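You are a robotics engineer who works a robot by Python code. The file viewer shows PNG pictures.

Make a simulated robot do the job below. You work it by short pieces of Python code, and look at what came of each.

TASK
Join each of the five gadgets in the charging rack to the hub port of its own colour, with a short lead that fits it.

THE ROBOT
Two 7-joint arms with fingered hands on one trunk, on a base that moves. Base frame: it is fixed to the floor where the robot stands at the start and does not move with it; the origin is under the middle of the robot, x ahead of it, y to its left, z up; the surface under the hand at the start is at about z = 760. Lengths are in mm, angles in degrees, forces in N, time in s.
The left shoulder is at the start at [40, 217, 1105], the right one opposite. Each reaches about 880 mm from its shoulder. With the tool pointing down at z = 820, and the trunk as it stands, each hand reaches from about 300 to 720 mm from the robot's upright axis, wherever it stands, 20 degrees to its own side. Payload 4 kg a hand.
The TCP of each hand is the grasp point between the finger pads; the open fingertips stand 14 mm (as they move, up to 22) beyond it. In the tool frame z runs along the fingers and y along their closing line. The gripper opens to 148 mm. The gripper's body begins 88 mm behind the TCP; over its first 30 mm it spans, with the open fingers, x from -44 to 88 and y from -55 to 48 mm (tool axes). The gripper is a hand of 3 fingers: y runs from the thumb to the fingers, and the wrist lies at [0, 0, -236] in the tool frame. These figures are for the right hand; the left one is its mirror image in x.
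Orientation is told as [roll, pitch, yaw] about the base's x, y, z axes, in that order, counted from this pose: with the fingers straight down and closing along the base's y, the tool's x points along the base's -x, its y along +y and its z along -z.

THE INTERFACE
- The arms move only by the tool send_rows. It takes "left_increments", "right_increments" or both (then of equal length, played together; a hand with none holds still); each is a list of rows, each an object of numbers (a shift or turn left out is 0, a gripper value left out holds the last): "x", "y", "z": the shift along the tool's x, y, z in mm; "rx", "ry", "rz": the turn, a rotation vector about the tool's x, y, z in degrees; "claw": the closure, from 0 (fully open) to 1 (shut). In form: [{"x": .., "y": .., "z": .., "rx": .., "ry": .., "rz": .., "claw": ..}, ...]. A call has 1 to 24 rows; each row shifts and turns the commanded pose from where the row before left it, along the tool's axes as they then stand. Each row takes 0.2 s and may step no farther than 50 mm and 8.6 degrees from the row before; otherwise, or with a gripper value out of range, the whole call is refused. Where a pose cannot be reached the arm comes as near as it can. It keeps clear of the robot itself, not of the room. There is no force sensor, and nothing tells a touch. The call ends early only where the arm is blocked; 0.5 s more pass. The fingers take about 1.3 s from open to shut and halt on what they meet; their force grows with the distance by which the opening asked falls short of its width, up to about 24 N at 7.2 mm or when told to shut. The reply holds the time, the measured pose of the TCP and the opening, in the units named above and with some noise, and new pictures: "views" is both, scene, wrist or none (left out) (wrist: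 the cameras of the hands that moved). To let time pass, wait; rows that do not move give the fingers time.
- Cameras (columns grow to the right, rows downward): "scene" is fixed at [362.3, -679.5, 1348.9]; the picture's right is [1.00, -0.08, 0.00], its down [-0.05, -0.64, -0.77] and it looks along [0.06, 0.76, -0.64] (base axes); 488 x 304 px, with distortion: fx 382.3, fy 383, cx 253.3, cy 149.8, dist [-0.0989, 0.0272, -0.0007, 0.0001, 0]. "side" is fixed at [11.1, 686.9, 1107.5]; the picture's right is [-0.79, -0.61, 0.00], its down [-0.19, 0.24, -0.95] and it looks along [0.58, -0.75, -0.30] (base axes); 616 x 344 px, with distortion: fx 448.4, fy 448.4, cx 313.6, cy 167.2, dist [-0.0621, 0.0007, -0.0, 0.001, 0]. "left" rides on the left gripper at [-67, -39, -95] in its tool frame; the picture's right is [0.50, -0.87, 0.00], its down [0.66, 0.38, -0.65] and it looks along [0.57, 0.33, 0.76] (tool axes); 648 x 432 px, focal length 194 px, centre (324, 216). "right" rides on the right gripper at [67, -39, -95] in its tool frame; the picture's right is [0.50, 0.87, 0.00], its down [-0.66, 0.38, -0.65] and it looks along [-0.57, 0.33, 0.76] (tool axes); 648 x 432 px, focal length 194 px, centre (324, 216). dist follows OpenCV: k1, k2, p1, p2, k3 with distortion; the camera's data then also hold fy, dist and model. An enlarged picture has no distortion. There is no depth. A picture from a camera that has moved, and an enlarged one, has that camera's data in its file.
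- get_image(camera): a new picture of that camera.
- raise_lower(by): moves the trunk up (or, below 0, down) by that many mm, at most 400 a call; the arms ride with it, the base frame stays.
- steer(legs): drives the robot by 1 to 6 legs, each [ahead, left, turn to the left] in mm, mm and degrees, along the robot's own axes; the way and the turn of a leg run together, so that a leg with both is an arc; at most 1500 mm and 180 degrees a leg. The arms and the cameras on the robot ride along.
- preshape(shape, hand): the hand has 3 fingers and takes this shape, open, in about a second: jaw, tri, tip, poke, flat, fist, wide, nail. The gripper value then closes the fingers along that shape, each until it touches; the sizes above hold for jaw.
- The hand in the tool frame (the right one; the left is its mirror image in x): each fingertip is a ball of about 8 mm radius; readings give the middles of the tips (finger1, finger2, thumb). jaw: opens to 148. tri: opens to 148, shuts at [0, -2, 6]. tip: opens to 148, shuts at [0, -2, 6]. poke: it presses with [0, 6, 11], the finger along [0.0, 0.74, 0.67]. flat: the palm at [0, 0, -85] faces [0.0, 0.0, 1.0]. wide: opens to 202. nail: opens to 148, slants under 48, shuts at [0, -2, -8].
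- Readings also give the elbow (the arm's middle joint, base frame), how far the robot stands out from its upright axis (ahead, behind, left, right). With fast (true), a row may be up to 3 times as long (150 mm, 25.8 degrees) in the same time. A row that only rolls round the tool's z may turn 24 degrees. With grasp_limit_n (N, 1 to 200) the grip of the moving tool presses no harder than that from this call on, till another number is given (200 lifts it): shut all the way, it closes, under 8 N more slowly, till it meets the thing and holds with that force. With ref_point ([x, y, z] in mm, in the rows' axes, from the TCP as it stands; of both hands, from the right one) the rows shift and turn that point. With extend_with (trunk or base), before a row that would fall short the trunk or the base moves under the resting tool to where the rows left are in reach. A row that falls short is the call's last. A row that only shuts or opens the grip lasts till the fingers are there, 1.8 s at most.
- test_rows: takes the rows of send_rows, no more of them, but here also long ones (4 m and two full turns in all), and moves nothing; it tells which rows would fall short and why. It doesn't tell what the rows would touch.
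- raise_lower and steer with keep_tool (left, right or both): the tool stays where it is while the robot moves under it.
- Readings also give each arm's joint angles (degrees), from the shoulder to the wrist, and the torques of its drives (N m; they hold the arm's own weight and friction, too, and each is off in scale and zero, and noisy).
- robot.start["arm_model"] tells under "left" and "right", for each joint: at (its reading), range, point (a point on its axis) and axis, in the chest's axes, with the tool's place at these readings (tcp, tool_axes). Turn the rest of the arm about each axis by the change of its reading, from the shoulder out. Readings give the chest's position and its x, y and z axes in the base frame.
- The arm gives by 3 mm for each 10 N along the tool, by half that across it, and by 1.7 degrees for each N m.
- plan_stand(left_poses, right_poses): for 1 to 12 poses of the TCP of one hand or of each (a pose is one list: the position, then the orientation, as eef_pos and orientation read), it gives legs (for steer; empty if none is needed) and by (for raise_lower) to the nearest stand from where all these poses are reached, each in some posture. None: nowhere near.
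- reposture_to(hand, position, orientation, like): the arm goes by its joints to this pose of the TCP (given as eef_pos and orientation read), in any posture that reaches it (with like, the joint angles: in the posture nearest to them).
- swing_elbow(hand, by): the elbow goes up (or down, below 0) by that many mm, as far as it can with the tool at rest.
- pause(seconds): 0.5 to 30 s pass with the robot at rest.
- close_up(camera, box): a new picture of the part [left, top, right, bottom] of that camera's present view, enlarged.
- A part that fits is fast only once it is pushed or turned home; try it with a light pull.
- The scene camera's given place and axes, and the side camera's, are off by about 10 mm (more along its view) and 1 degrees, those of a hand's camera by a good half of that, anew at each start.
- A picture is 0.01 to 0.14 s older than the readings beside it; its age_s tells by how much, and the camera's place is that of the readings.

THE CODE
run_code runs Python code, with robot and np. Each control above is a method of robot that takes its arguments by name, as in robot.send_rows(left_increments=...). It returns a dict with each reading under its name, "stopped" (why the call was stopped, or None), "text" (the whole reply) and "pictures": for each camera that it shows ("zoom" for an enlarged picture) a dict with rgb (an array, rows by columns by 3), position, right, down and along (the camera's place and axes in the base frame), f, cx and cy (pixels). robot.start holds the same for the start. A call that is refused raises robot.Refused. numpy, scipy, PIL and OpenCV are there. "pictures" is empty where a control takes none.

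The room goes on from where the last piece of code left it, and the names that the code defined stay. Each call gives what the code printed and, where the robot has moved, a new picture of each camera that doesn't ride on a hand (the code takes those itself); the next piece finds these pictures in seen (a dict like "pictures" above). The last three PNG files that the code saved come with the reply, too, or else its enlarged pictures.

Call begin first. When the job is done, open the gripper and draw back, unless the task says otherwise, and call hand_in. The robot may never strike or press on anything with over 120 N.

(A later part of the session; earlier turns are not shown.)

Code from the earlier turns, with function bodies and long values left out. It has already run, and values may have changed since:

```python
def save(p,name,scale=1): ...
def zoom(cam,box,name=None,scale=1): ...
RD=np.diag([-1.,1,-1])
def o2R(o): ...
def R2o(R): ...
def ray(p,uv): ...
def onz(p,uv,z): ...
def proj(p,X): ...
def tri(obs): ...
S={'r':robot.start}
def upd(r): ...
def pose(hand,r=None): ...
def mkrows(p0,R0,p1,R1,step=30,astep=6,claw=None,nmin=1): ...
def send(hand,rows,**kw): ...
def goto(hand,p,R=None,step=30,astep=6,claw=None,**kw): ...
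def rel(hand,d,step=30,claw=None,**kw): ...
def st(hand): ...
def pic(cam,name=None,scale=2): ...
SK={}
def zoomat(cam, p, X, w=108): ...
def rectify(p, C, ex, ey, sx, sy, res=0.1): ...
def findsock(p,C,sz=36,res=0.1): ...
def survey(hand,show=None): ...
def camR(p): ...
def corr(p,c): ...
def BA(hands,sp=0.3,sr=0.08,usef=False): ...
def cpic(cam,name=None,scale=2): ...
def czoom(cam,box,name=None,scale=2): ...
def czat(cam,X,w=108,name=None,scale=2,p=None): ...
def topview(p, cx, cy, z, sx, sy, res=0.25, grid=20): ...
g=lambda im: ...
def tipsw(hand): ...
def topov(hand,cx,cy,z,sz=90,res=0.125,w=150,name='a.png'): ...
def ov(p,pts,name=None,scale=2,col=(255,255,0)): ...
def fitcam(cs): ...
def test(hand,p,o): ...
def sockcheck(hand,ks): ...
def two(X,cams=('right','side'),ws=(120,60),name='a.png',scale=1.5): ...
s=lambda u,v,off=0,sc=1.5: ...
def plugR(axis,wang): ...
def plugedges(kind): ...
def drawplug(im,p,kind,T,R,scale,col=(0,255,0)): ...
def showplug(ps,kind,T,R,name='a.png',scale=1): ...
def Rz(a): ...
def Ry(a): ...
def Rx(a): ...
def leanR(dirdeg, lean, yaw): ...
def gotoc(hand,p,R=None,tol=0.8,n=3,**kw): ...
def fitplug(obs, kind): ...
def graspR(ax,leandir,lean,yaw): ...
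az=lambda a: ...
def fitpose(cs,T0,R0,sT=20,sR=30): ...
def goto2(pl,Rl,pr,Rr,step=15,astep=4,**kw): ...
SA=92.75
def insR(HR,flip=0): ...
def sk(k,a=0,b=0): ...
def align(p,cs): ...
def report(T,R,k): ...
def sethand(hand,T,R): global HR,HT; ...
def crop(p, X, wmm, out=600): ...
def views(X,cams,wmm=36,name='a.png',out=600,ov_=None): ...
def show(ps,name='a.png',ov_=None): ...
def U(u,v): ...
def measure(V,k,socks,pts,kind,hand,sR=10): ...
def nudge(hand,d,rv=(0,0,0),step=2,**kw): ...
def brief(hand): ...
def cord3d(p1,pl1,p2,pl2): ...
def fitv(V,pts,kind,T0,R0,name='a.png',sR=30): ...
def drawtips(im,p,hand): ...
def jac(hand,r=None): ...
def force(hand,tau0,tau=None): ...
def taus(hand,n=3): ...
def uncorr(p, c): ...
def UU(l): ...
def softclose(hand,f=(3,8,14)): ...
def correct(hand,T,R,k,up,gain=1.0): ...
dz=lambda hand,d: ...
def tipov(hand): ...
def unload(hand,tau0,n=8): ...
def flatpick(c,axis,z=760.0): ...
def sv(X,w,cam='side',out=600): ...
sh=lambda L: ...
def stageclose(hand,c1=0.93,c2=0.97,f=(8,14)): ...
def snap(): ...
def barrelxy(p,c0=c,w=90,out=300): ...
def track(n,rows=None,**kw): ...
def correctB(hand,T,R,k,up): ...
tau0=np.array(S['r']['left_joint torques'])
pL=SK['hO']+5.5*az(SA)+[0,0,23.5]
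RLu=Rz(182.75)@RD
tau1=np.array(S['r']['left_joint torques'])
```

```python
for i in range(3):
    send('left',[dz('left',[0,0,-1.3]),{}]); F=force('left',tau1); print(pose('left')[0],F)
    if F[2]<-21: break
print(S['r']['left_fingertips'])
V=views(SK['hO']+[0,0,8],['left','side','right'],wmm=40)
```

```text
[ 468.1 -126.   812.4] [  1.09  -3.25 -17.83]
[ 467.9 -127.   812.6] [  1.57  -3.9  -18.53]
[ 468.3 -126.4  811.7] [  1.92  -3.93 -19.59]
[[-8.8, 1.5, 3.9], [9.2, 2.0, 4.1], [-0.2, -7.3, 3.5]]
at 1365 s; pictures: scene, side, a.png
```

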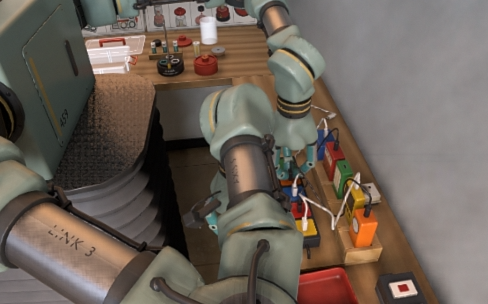

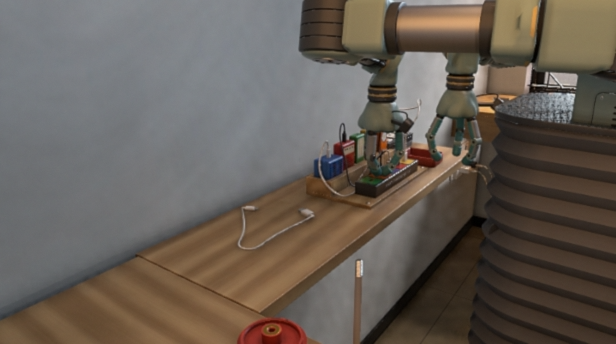

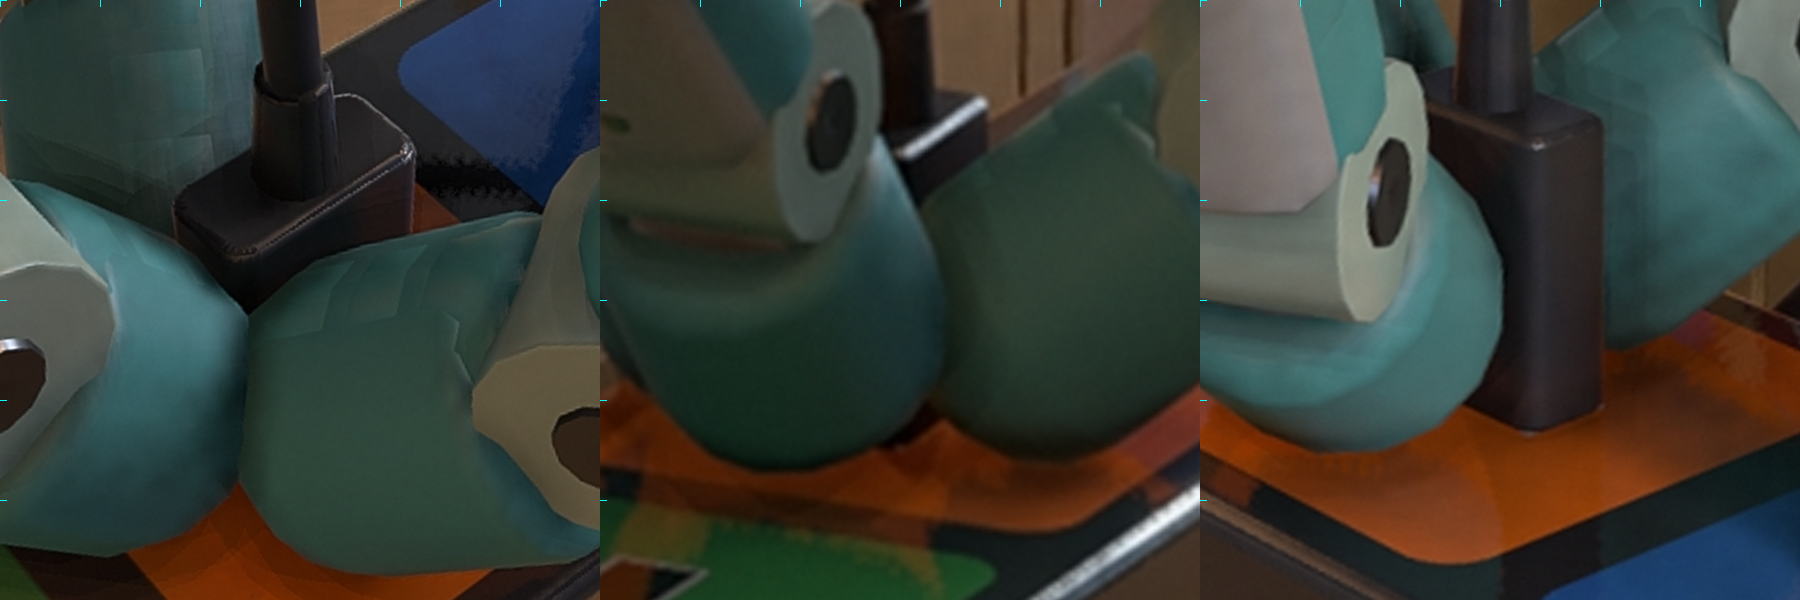

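```python
unload('left',tau1)
send('left',[{'claw':0.88},{'claw':0.8},{}])
V=views([485,-140,830],['left','scene','right'],wmm=130,ov_=None)
```

```text
unloaded [ 466.9 -125.   811.9] [ 0.2  -2.   -1.29]
at 1369 s; pictures: scene, side, a.png
```

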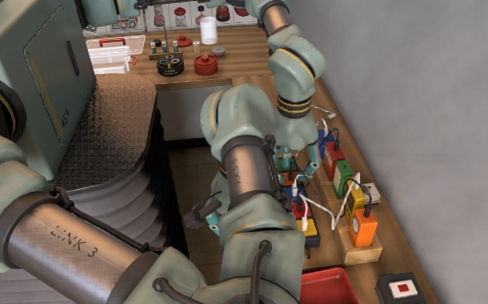

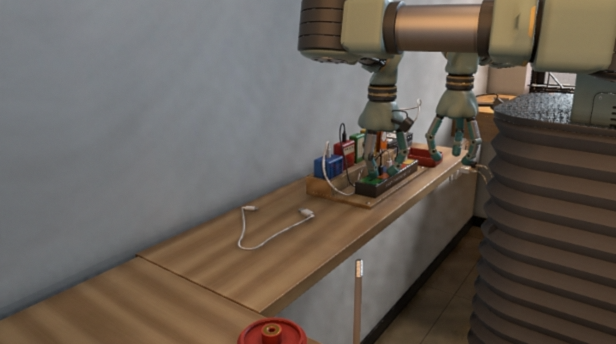

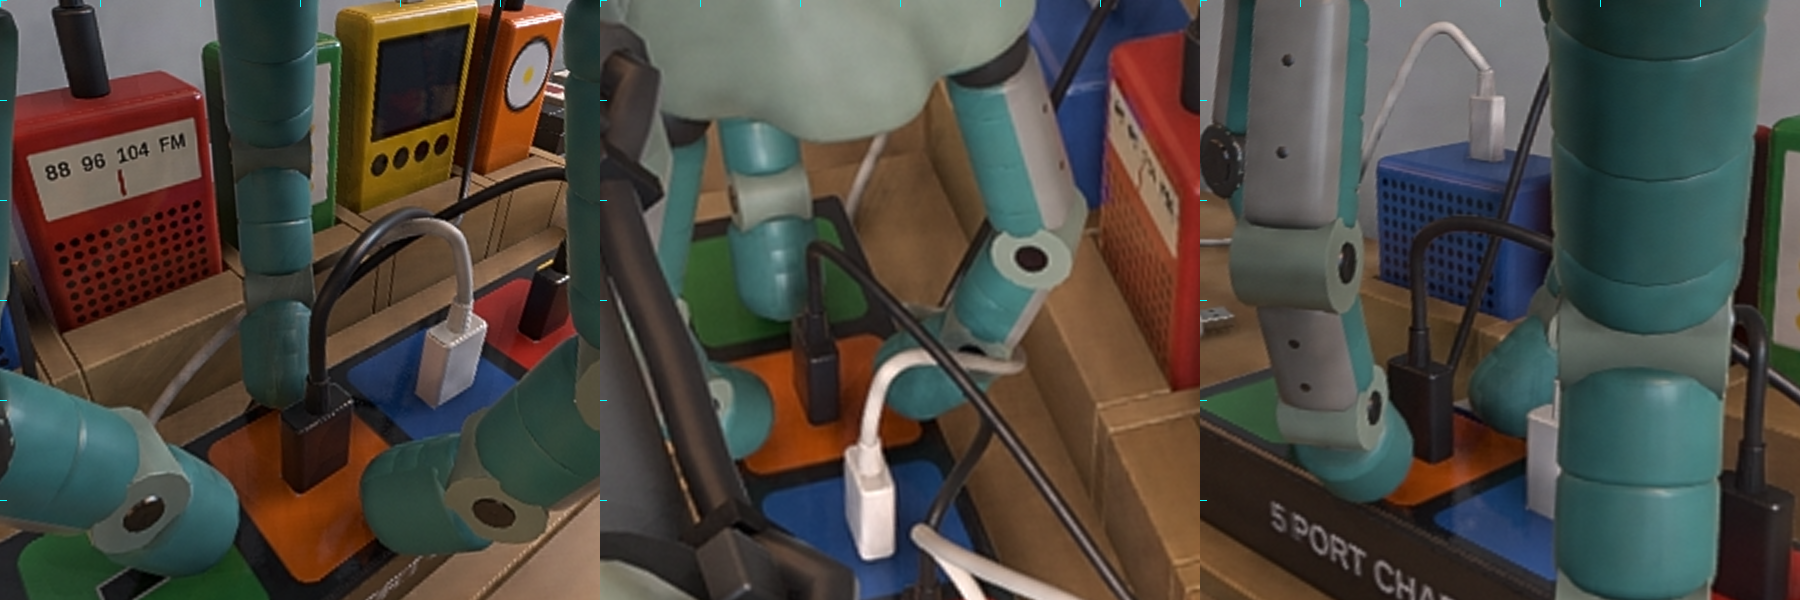

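```python
rel('left',[0,0,30],step=5)
V=views([485,-140,830],['left','scene','right'],wmm=130,name='b.png')
rel('left',[0,0,90],step=10)
goto('left',[440,60,960],Rz(150)@RD,step=20)
W2=sv([510,-180,850],280,cam='scene'); W3=sv([510,-180,850],280); W4=views([468,-170,810],['right'],wmm=150,name='c.png')[0]
show([W2,W3,W4],'a.png')
```

```text
at 1376 s; pictures: scene, side, b.png, c.png, a.png
```

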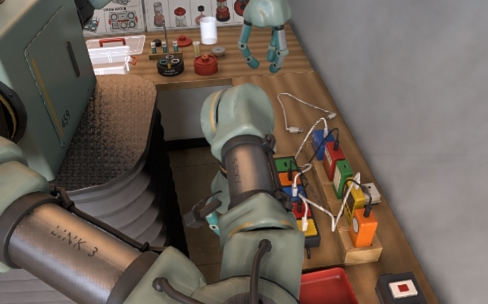

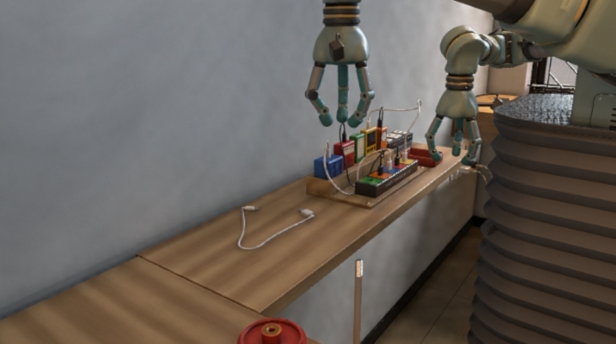

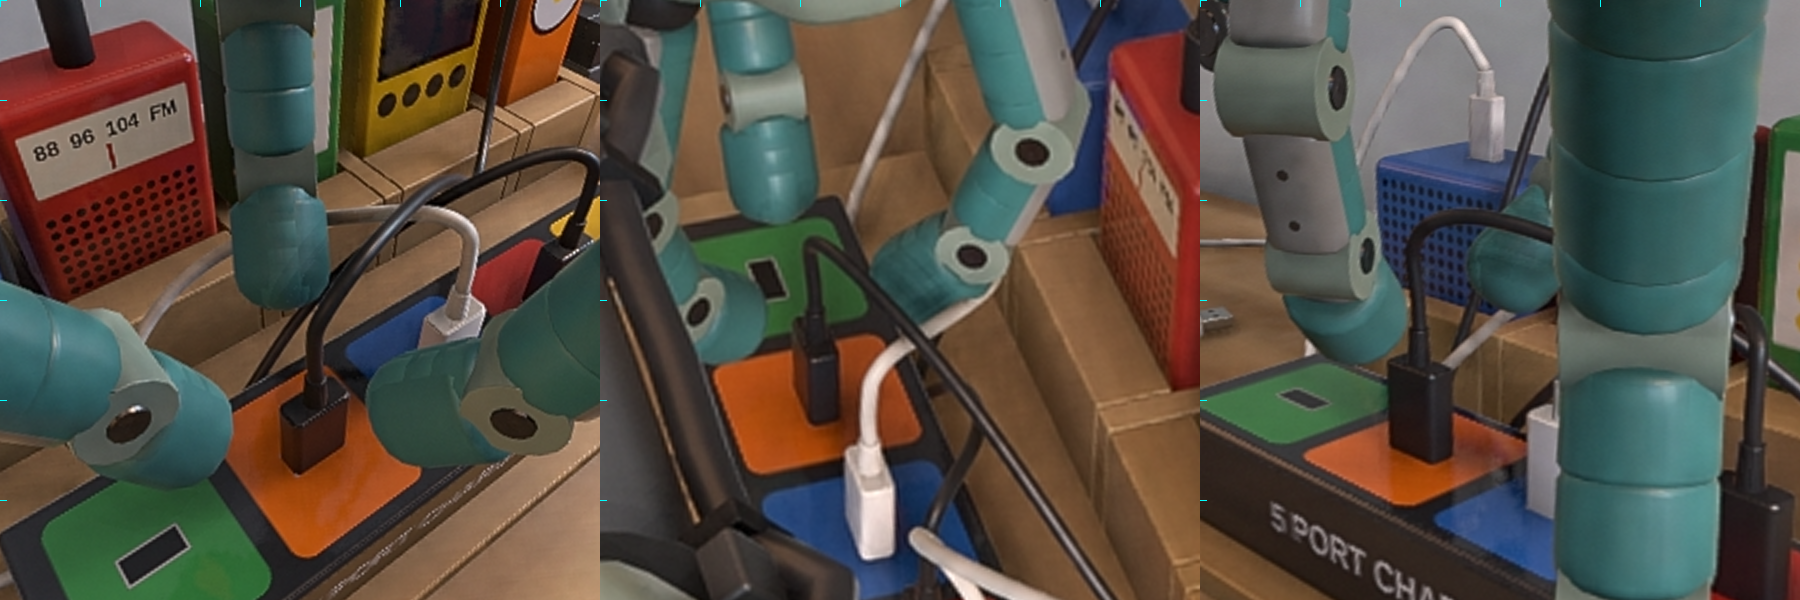

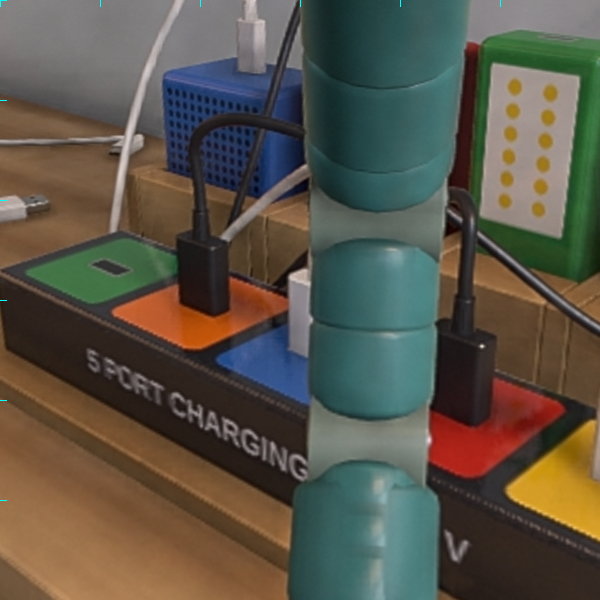

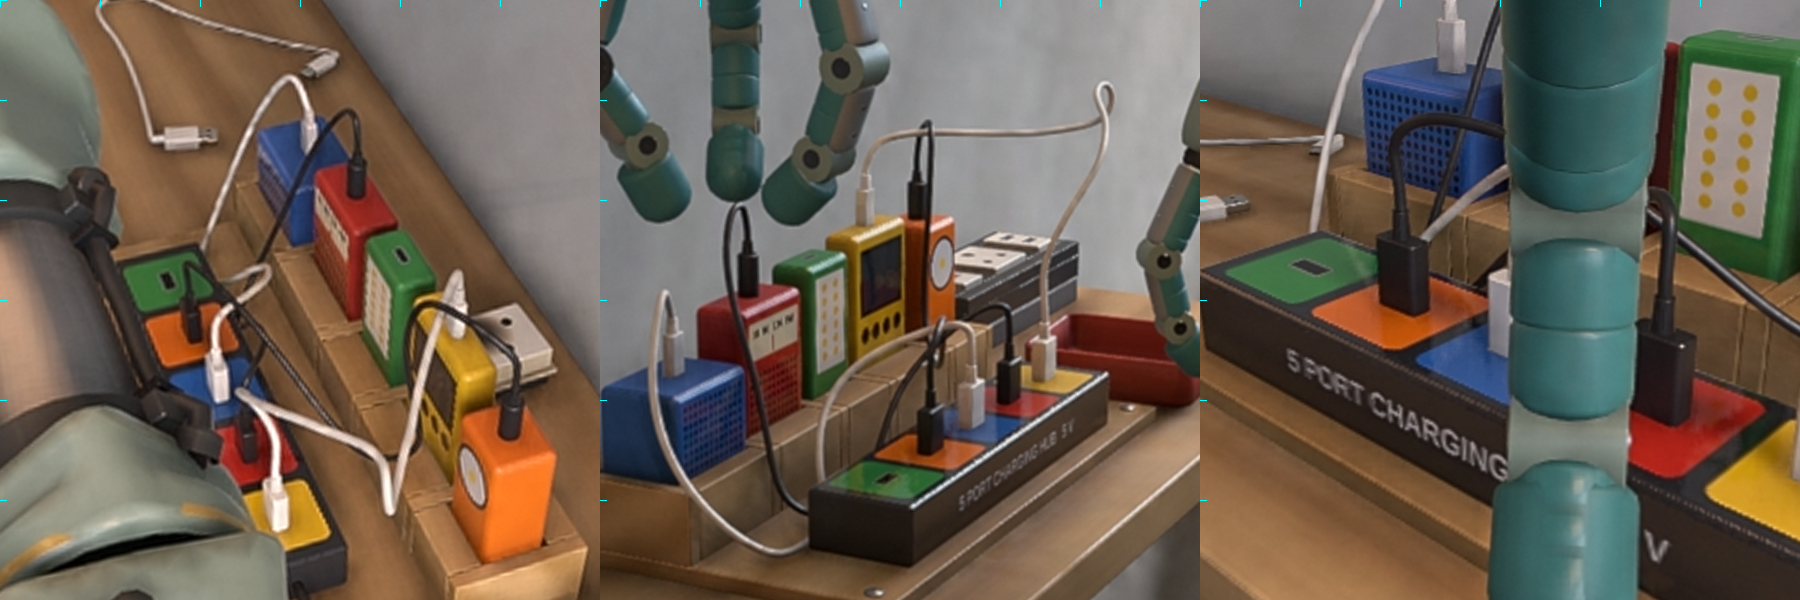

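```python
goto('left',[470,90,930],Rz(40)@RD,step=20,astep=8)
goto('left',[500,80,880],Rz(-70)@RD,step=20,astep=8)
upd(robot.preshape(shape='nail',hand='left'))
send('left',[{'claw':0.81}],grasp_limit_n=5)
gotoc('left',[512,68,795],Rz(-70)@RD,step=12)
print(pose('left')[0],S['r']['left_joint angles'],S['r']['left_gripper_width'])
im=topov('left',512,67,767)
W=sv([510,30,810],200); show([W],'b.png')
```

```text
[511.8  68.3 794.3] [101.6, 36.7, -121.9, 97.7, -105.0, 76.0, -124.5] 28.8
at 1390 s; pictures: scene, side, a.png, b.png
```

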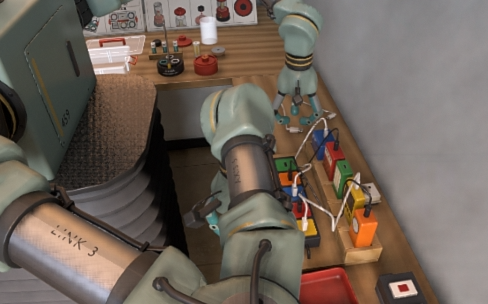

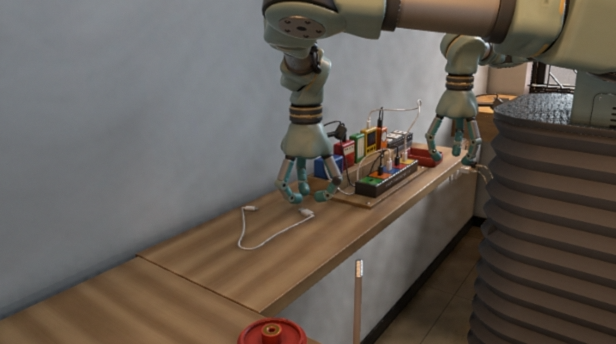

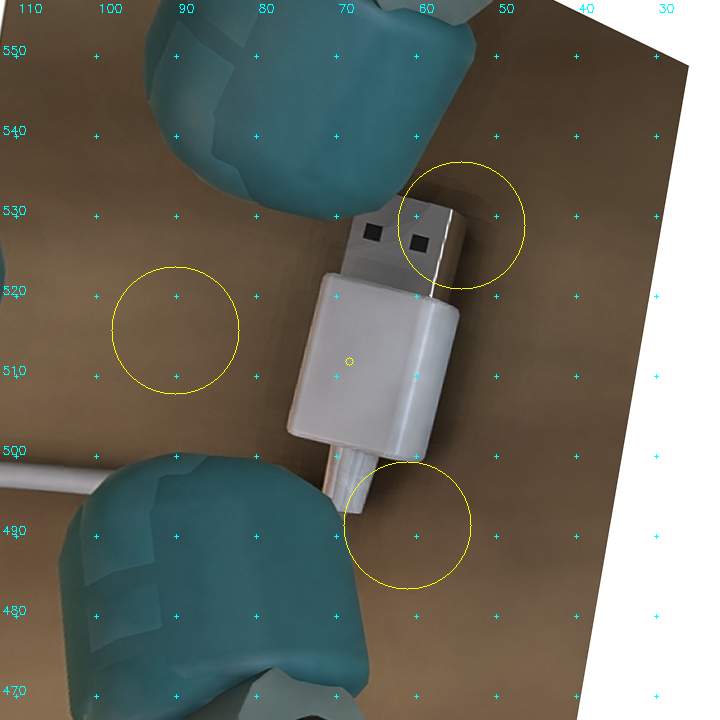

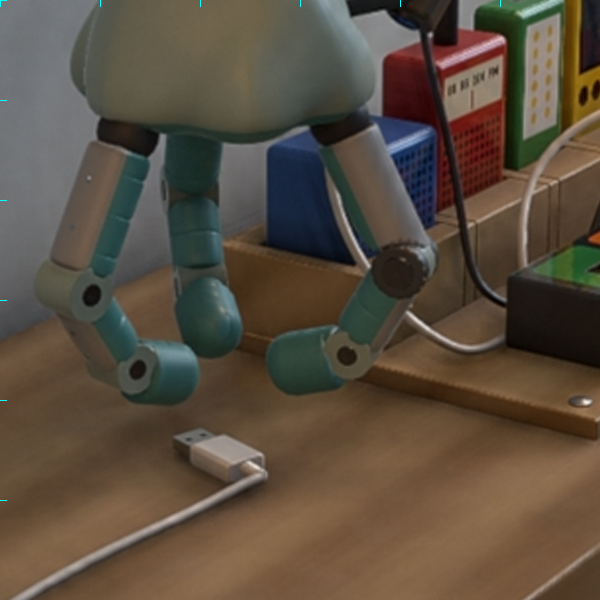

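```python
flatpick((511,65.8),-12.5)
V=views(pose('left')[0],['left','side'],wmm=90,ov_=tipov('left'))
```

```text
[509.5  62.6 767.5] [ 0.34 -0.46 -1.23]
[511.4  63.7 759.8] [ 0.53 -0.51 -0.7 ]
19.8 [[-15.2, 8.0, -8.9], [15.0, 7.9, -9.0], [0.0, -17.1, -9.2]]
19.3 [[-14.7, 7.5, -9.1], [15.0, 7.9, -9.0], [0.0, -17.1, -9.2]]
at 1397 s; pictures: scene, side, a.png
```

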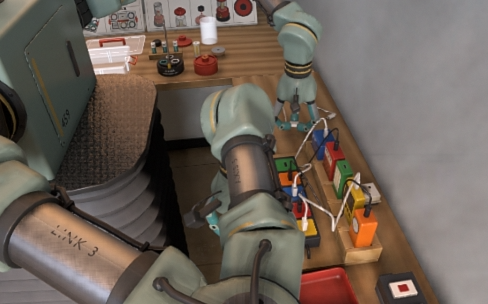

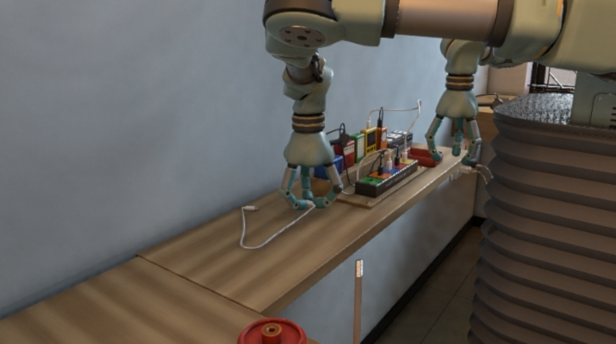

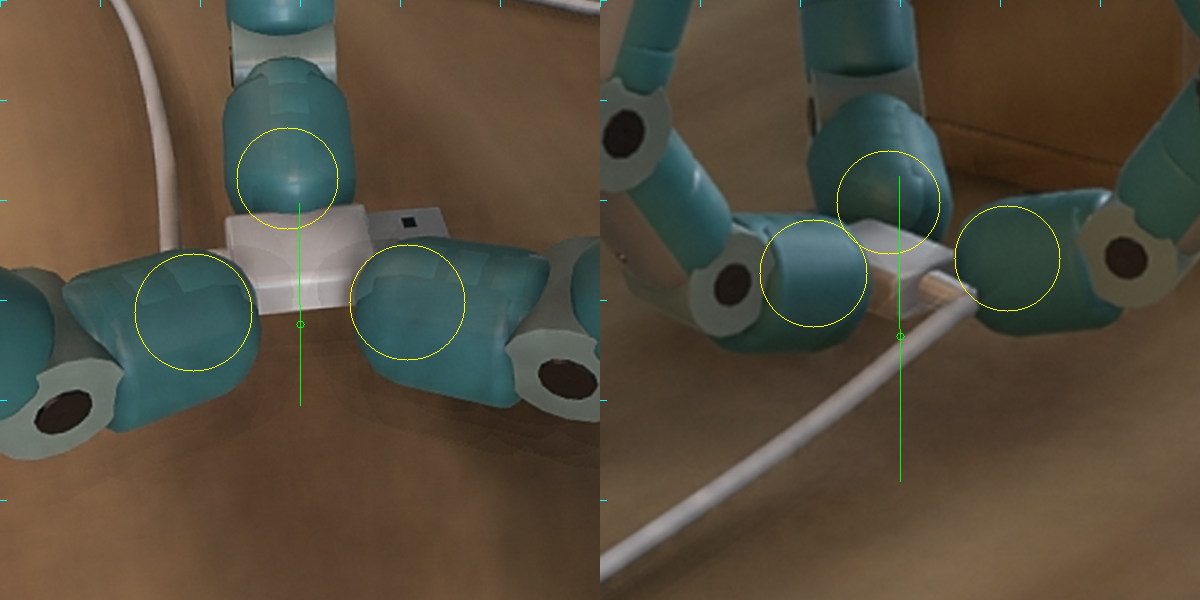

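```python
goto('left',[505,110,860],step=8)
goto('left',[500,130,980],Rz(-30)@RD,step=10,astep=4)
goto('left',[480,130,1120],Rz(40)@RD,step=10,astep=5)
print(S['r']['left_gripper_width'],pose('left')[0])
W=sv([500,130,930],420); show([W],'b.png')
goto('left',[450,70,1235],Rz(110)@RD,step=10,astep=5)
print(S['r']['left_gripper_width'],pose('left')[0],S['r']['left_joint angles'])
goto('right',[366,-300,1000],Rz(10)@RD,step=25)
goto('right',[420,-220,1040],leanR(265,10,5),step=25)
goto('right',[480,-90,1000],leanR(268,22,0),step=25,claw=0.6)
upd(robot.pause(seconds=3))
W=sv([490,60,980],330); W2=crop(cpic('right'),[490,60,950],250,600); V3=views(pose('left')[0],['left'],wmm=110,name='c.png')
show([W,W2]+V3,'a.png')
```

```text
19.3 [ 482.1  129.3 1120.7]
19.3 [ 449.4   71.  1234.4] [148.4, 29.2, -121.0, 76.3, -92.7, 133.0, 10.3]
at 1419 s; pictures: scene, side, b.png, c.png, a.png
```

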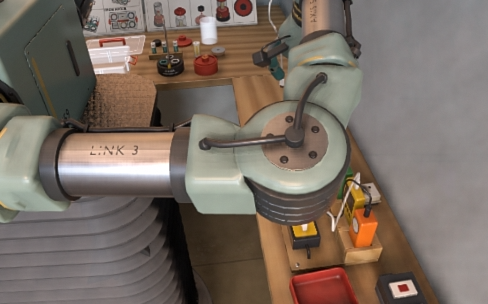

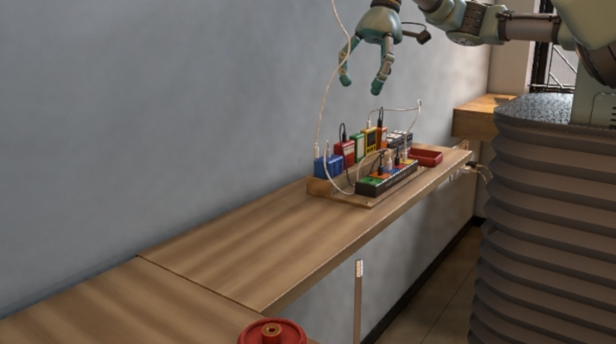

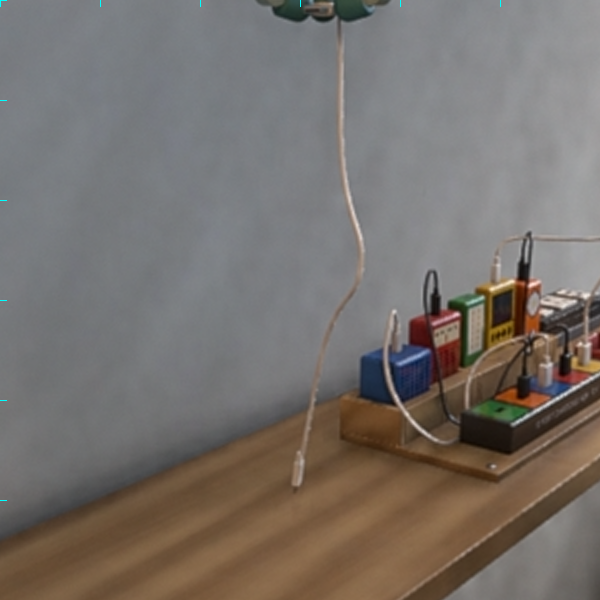

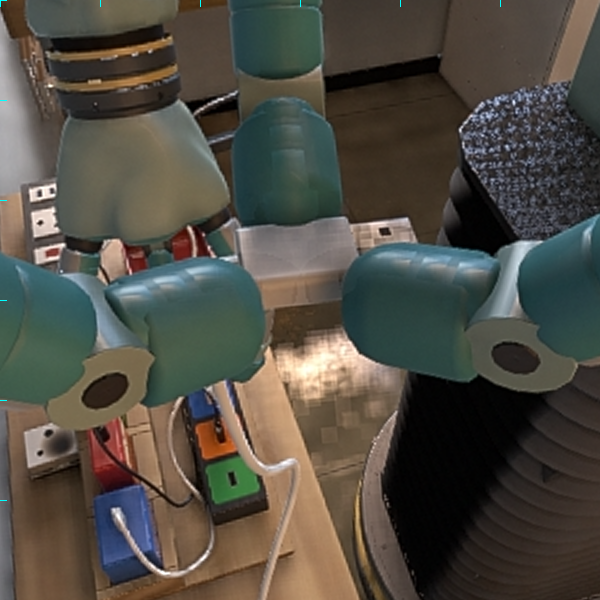

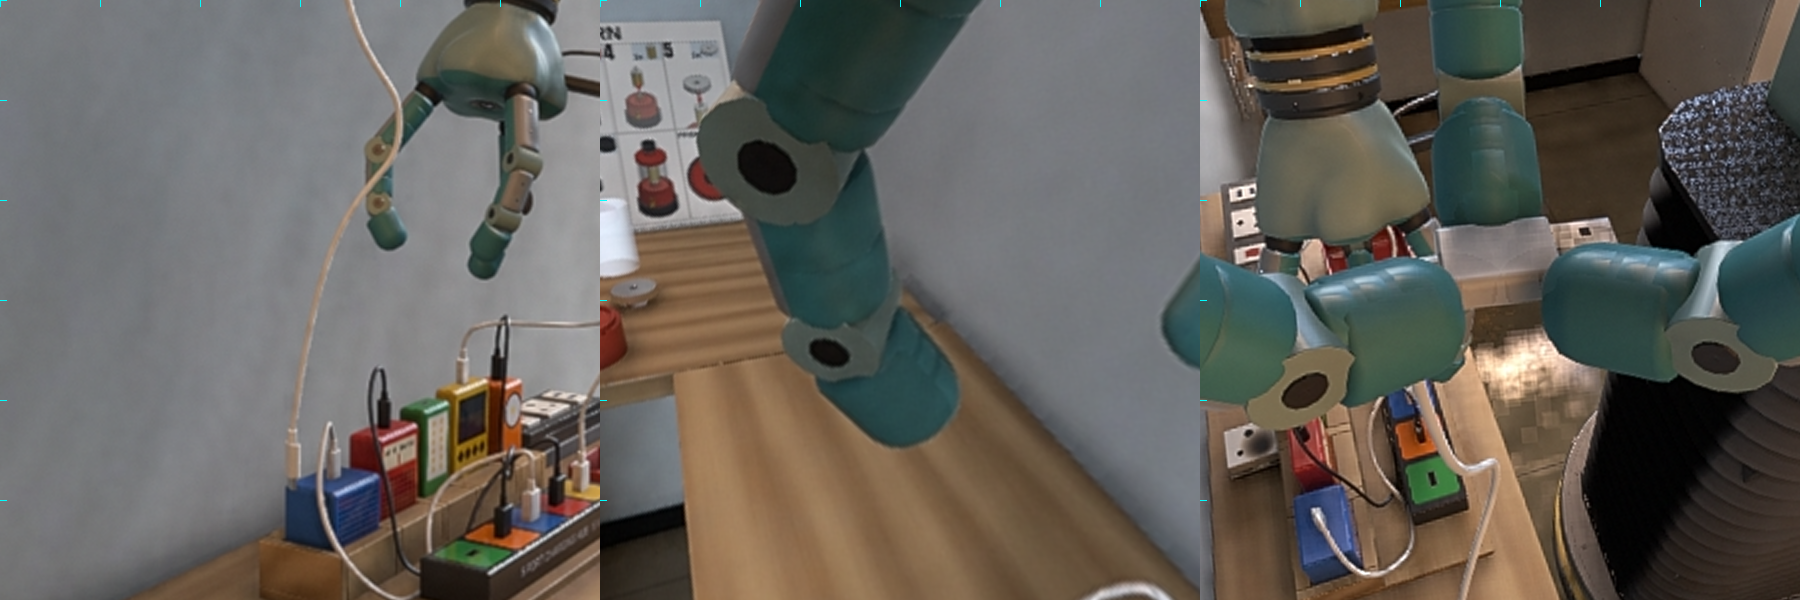

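```python
goto('left',[478,30,1240],Rz(110)@RD,step=4); upd(robot.pause(seconds=4))
print(pose('left')[0],S['r']['left_joint angles'])
W=sv([495,50,930],260); W2=crop(cpic('right'),[495,50,930],250,600); W3=crop(cpic('left'),[495,50,900],250,600)
show([W,W2,W3],'a.png')
```

```text
[ 479.8   27.1 1240.5] [145.0, 21.4, -120.3, 66.8, -92.0, 133.6, 8.8]
at 1426 s; pictures: scene, side, a.png
```

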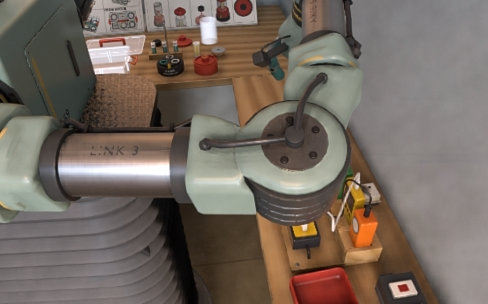

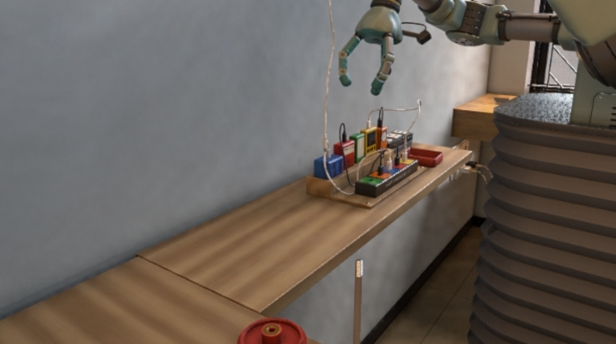

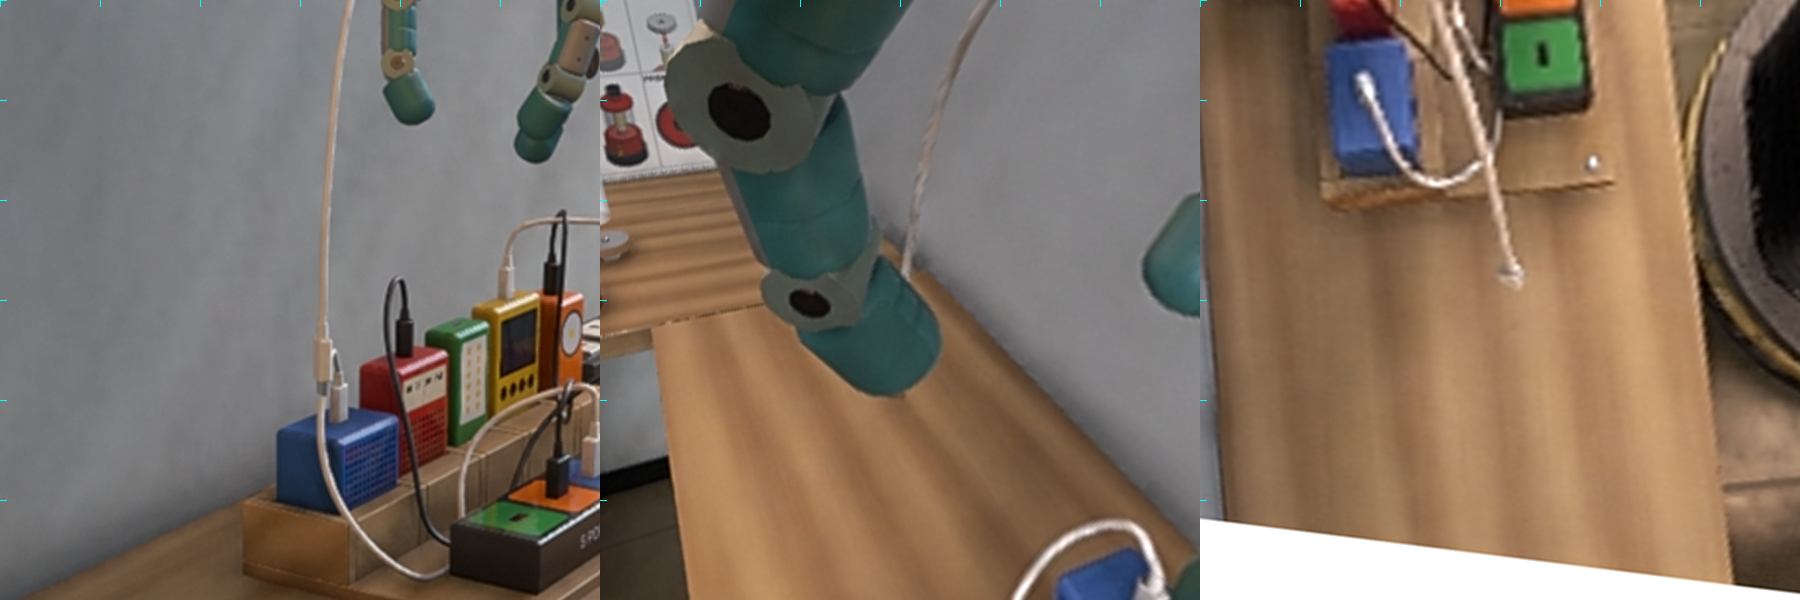

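```python
X,res=tri([(W,(322,360)),(W3,U(1510,275))]); print(X,res)
goto('right',X+[-5,-55,30],leanR(268,24,0),step=12); upd(robot.pause(seconds=3))
V=views(X,['right','side','left'],wmm=60)
W=sv(X+[0,0,90],260); W2=crop(cpic('right'),X+[0,0,40],200,600); show([W,W2],'b.png')
```

```text
[490.4   39.97 901.74] [0.06 0.06]
at 1432 s; pictures: scene, side, a.png, b.png
```

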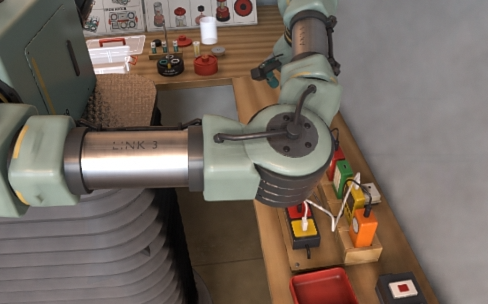

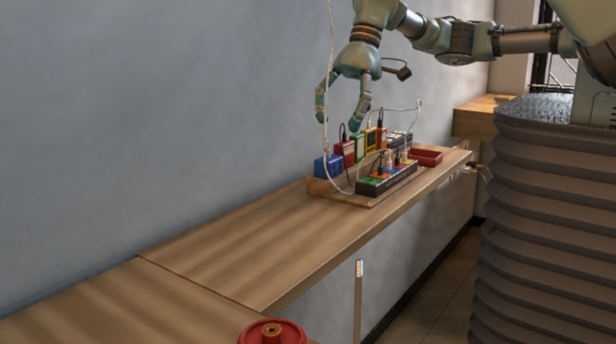

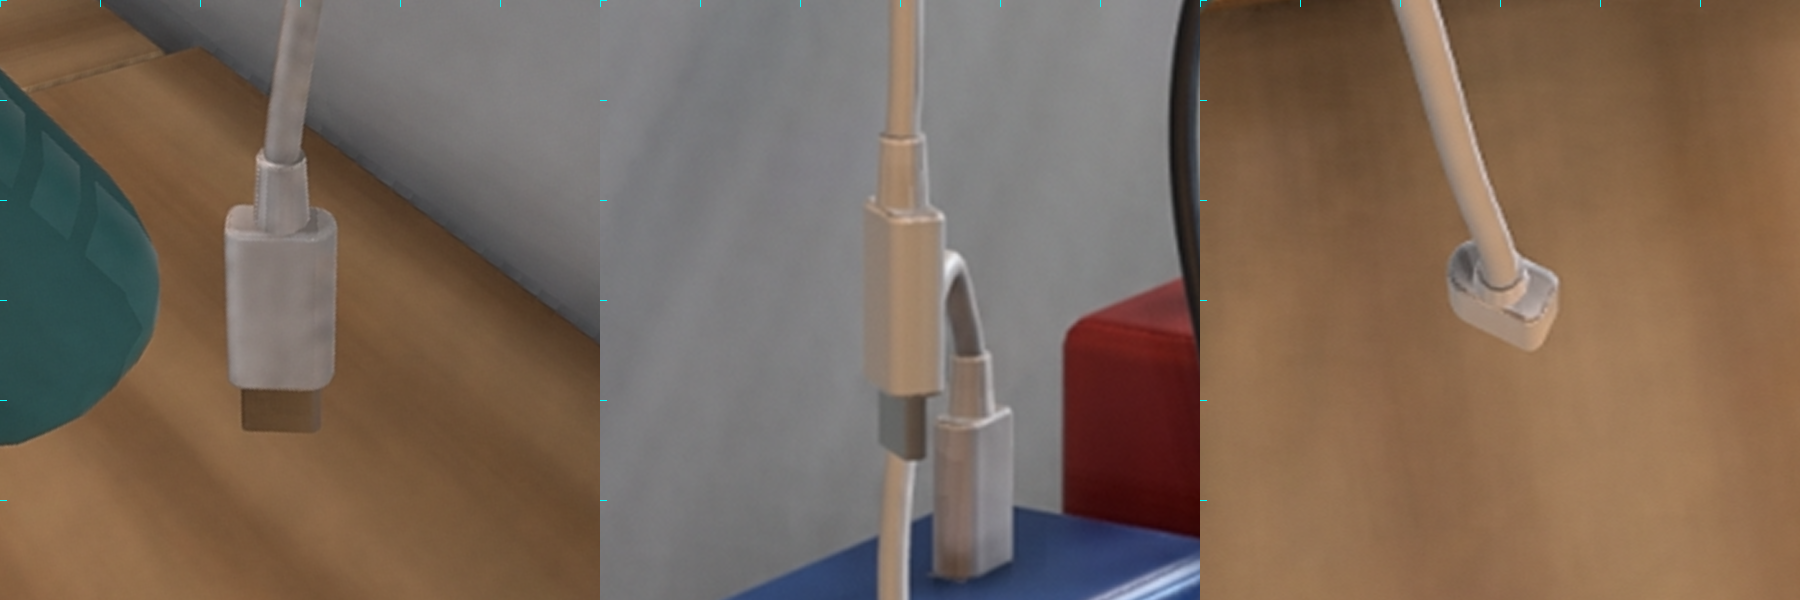

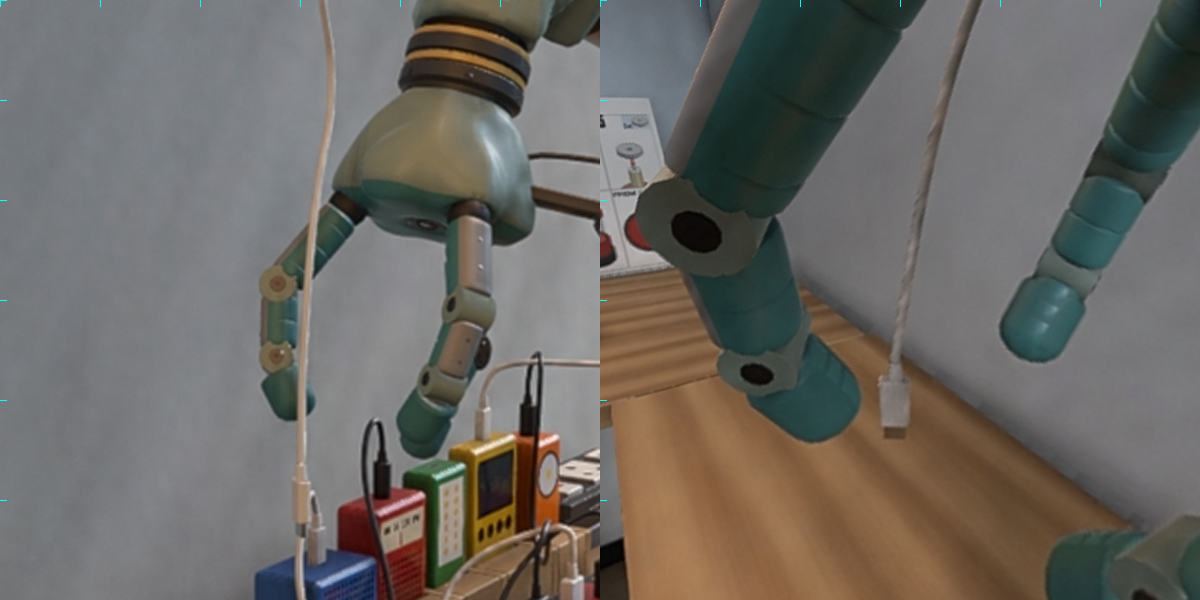

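```python
goto('right',X+[-5,-75,40],leanR(268,24,0),step=12)
goto('left',[478,18,1240],Rz(180)@RD,step=4,astep=3); upd(robot.pause(seconds=4))
print(pose('left')[0],S['r']['left_joint angles'])
W=sv(X+[0,0,60],260); W2=crop(cpic('right'),X+[0,0,40],200,600); W3=crop(cpic('left'),X,200,600); show([W,W2,W3],'a.png')
```

```text
[ 479.1   18.  1240.6] [144.0, 20.6, -118.6, 66.1, -92.5, 134.4, 79.5]
at 1442 s; pictures: scene, side, a.png
```

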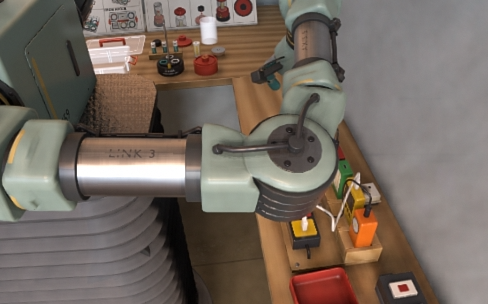

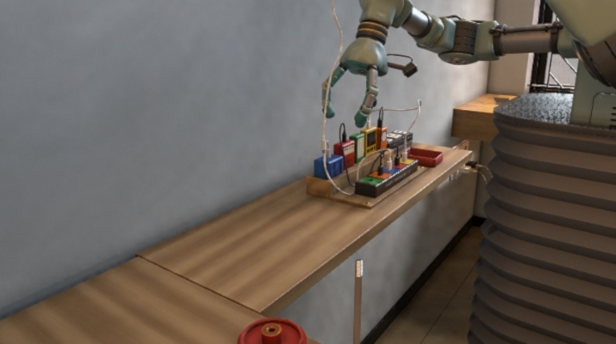

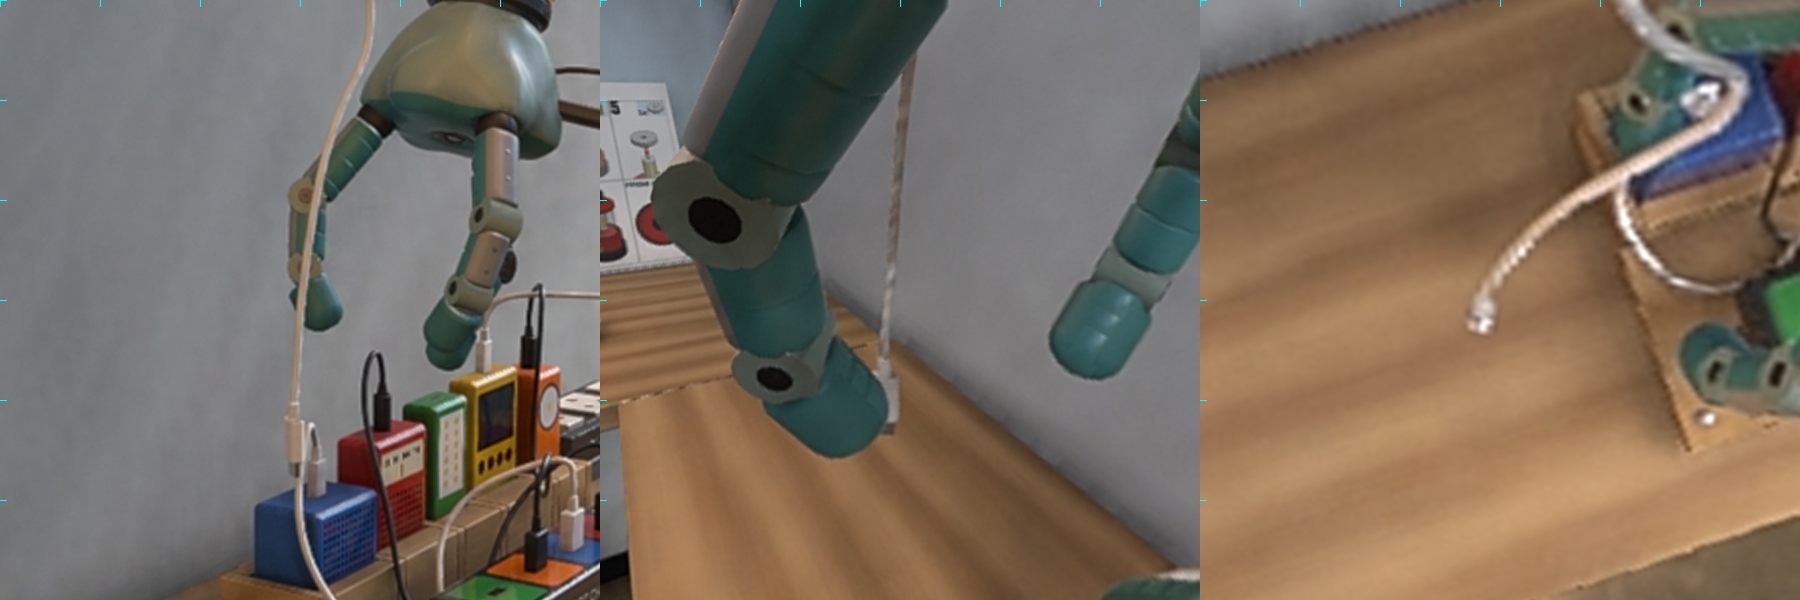

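```python
X,res=tri([(W,(294,440)),(W3,U(1481,312))]); print(X,res)
goto('right',X+[-8,-62,28],leanR(268,24,0),step=12); upd(robot.pause(seconds=2))
V=views(X,['right','side','left'],wmm=60,name='b.png')
upd(robot.pause(seconds=3.3))
V=views(X,['right','side','left'],wmm=60,name='c.png')
W=sv(X+[0,0,110],300); W3=crop(cpic('left'),X+[0,0,120],200,600); show([W,W3],'a.png')
```

```text
[488.31  47.14 900.98] [0.04 0.04]
at 1448 s; pictures: scene, side, b.png, c.png, a.png
```

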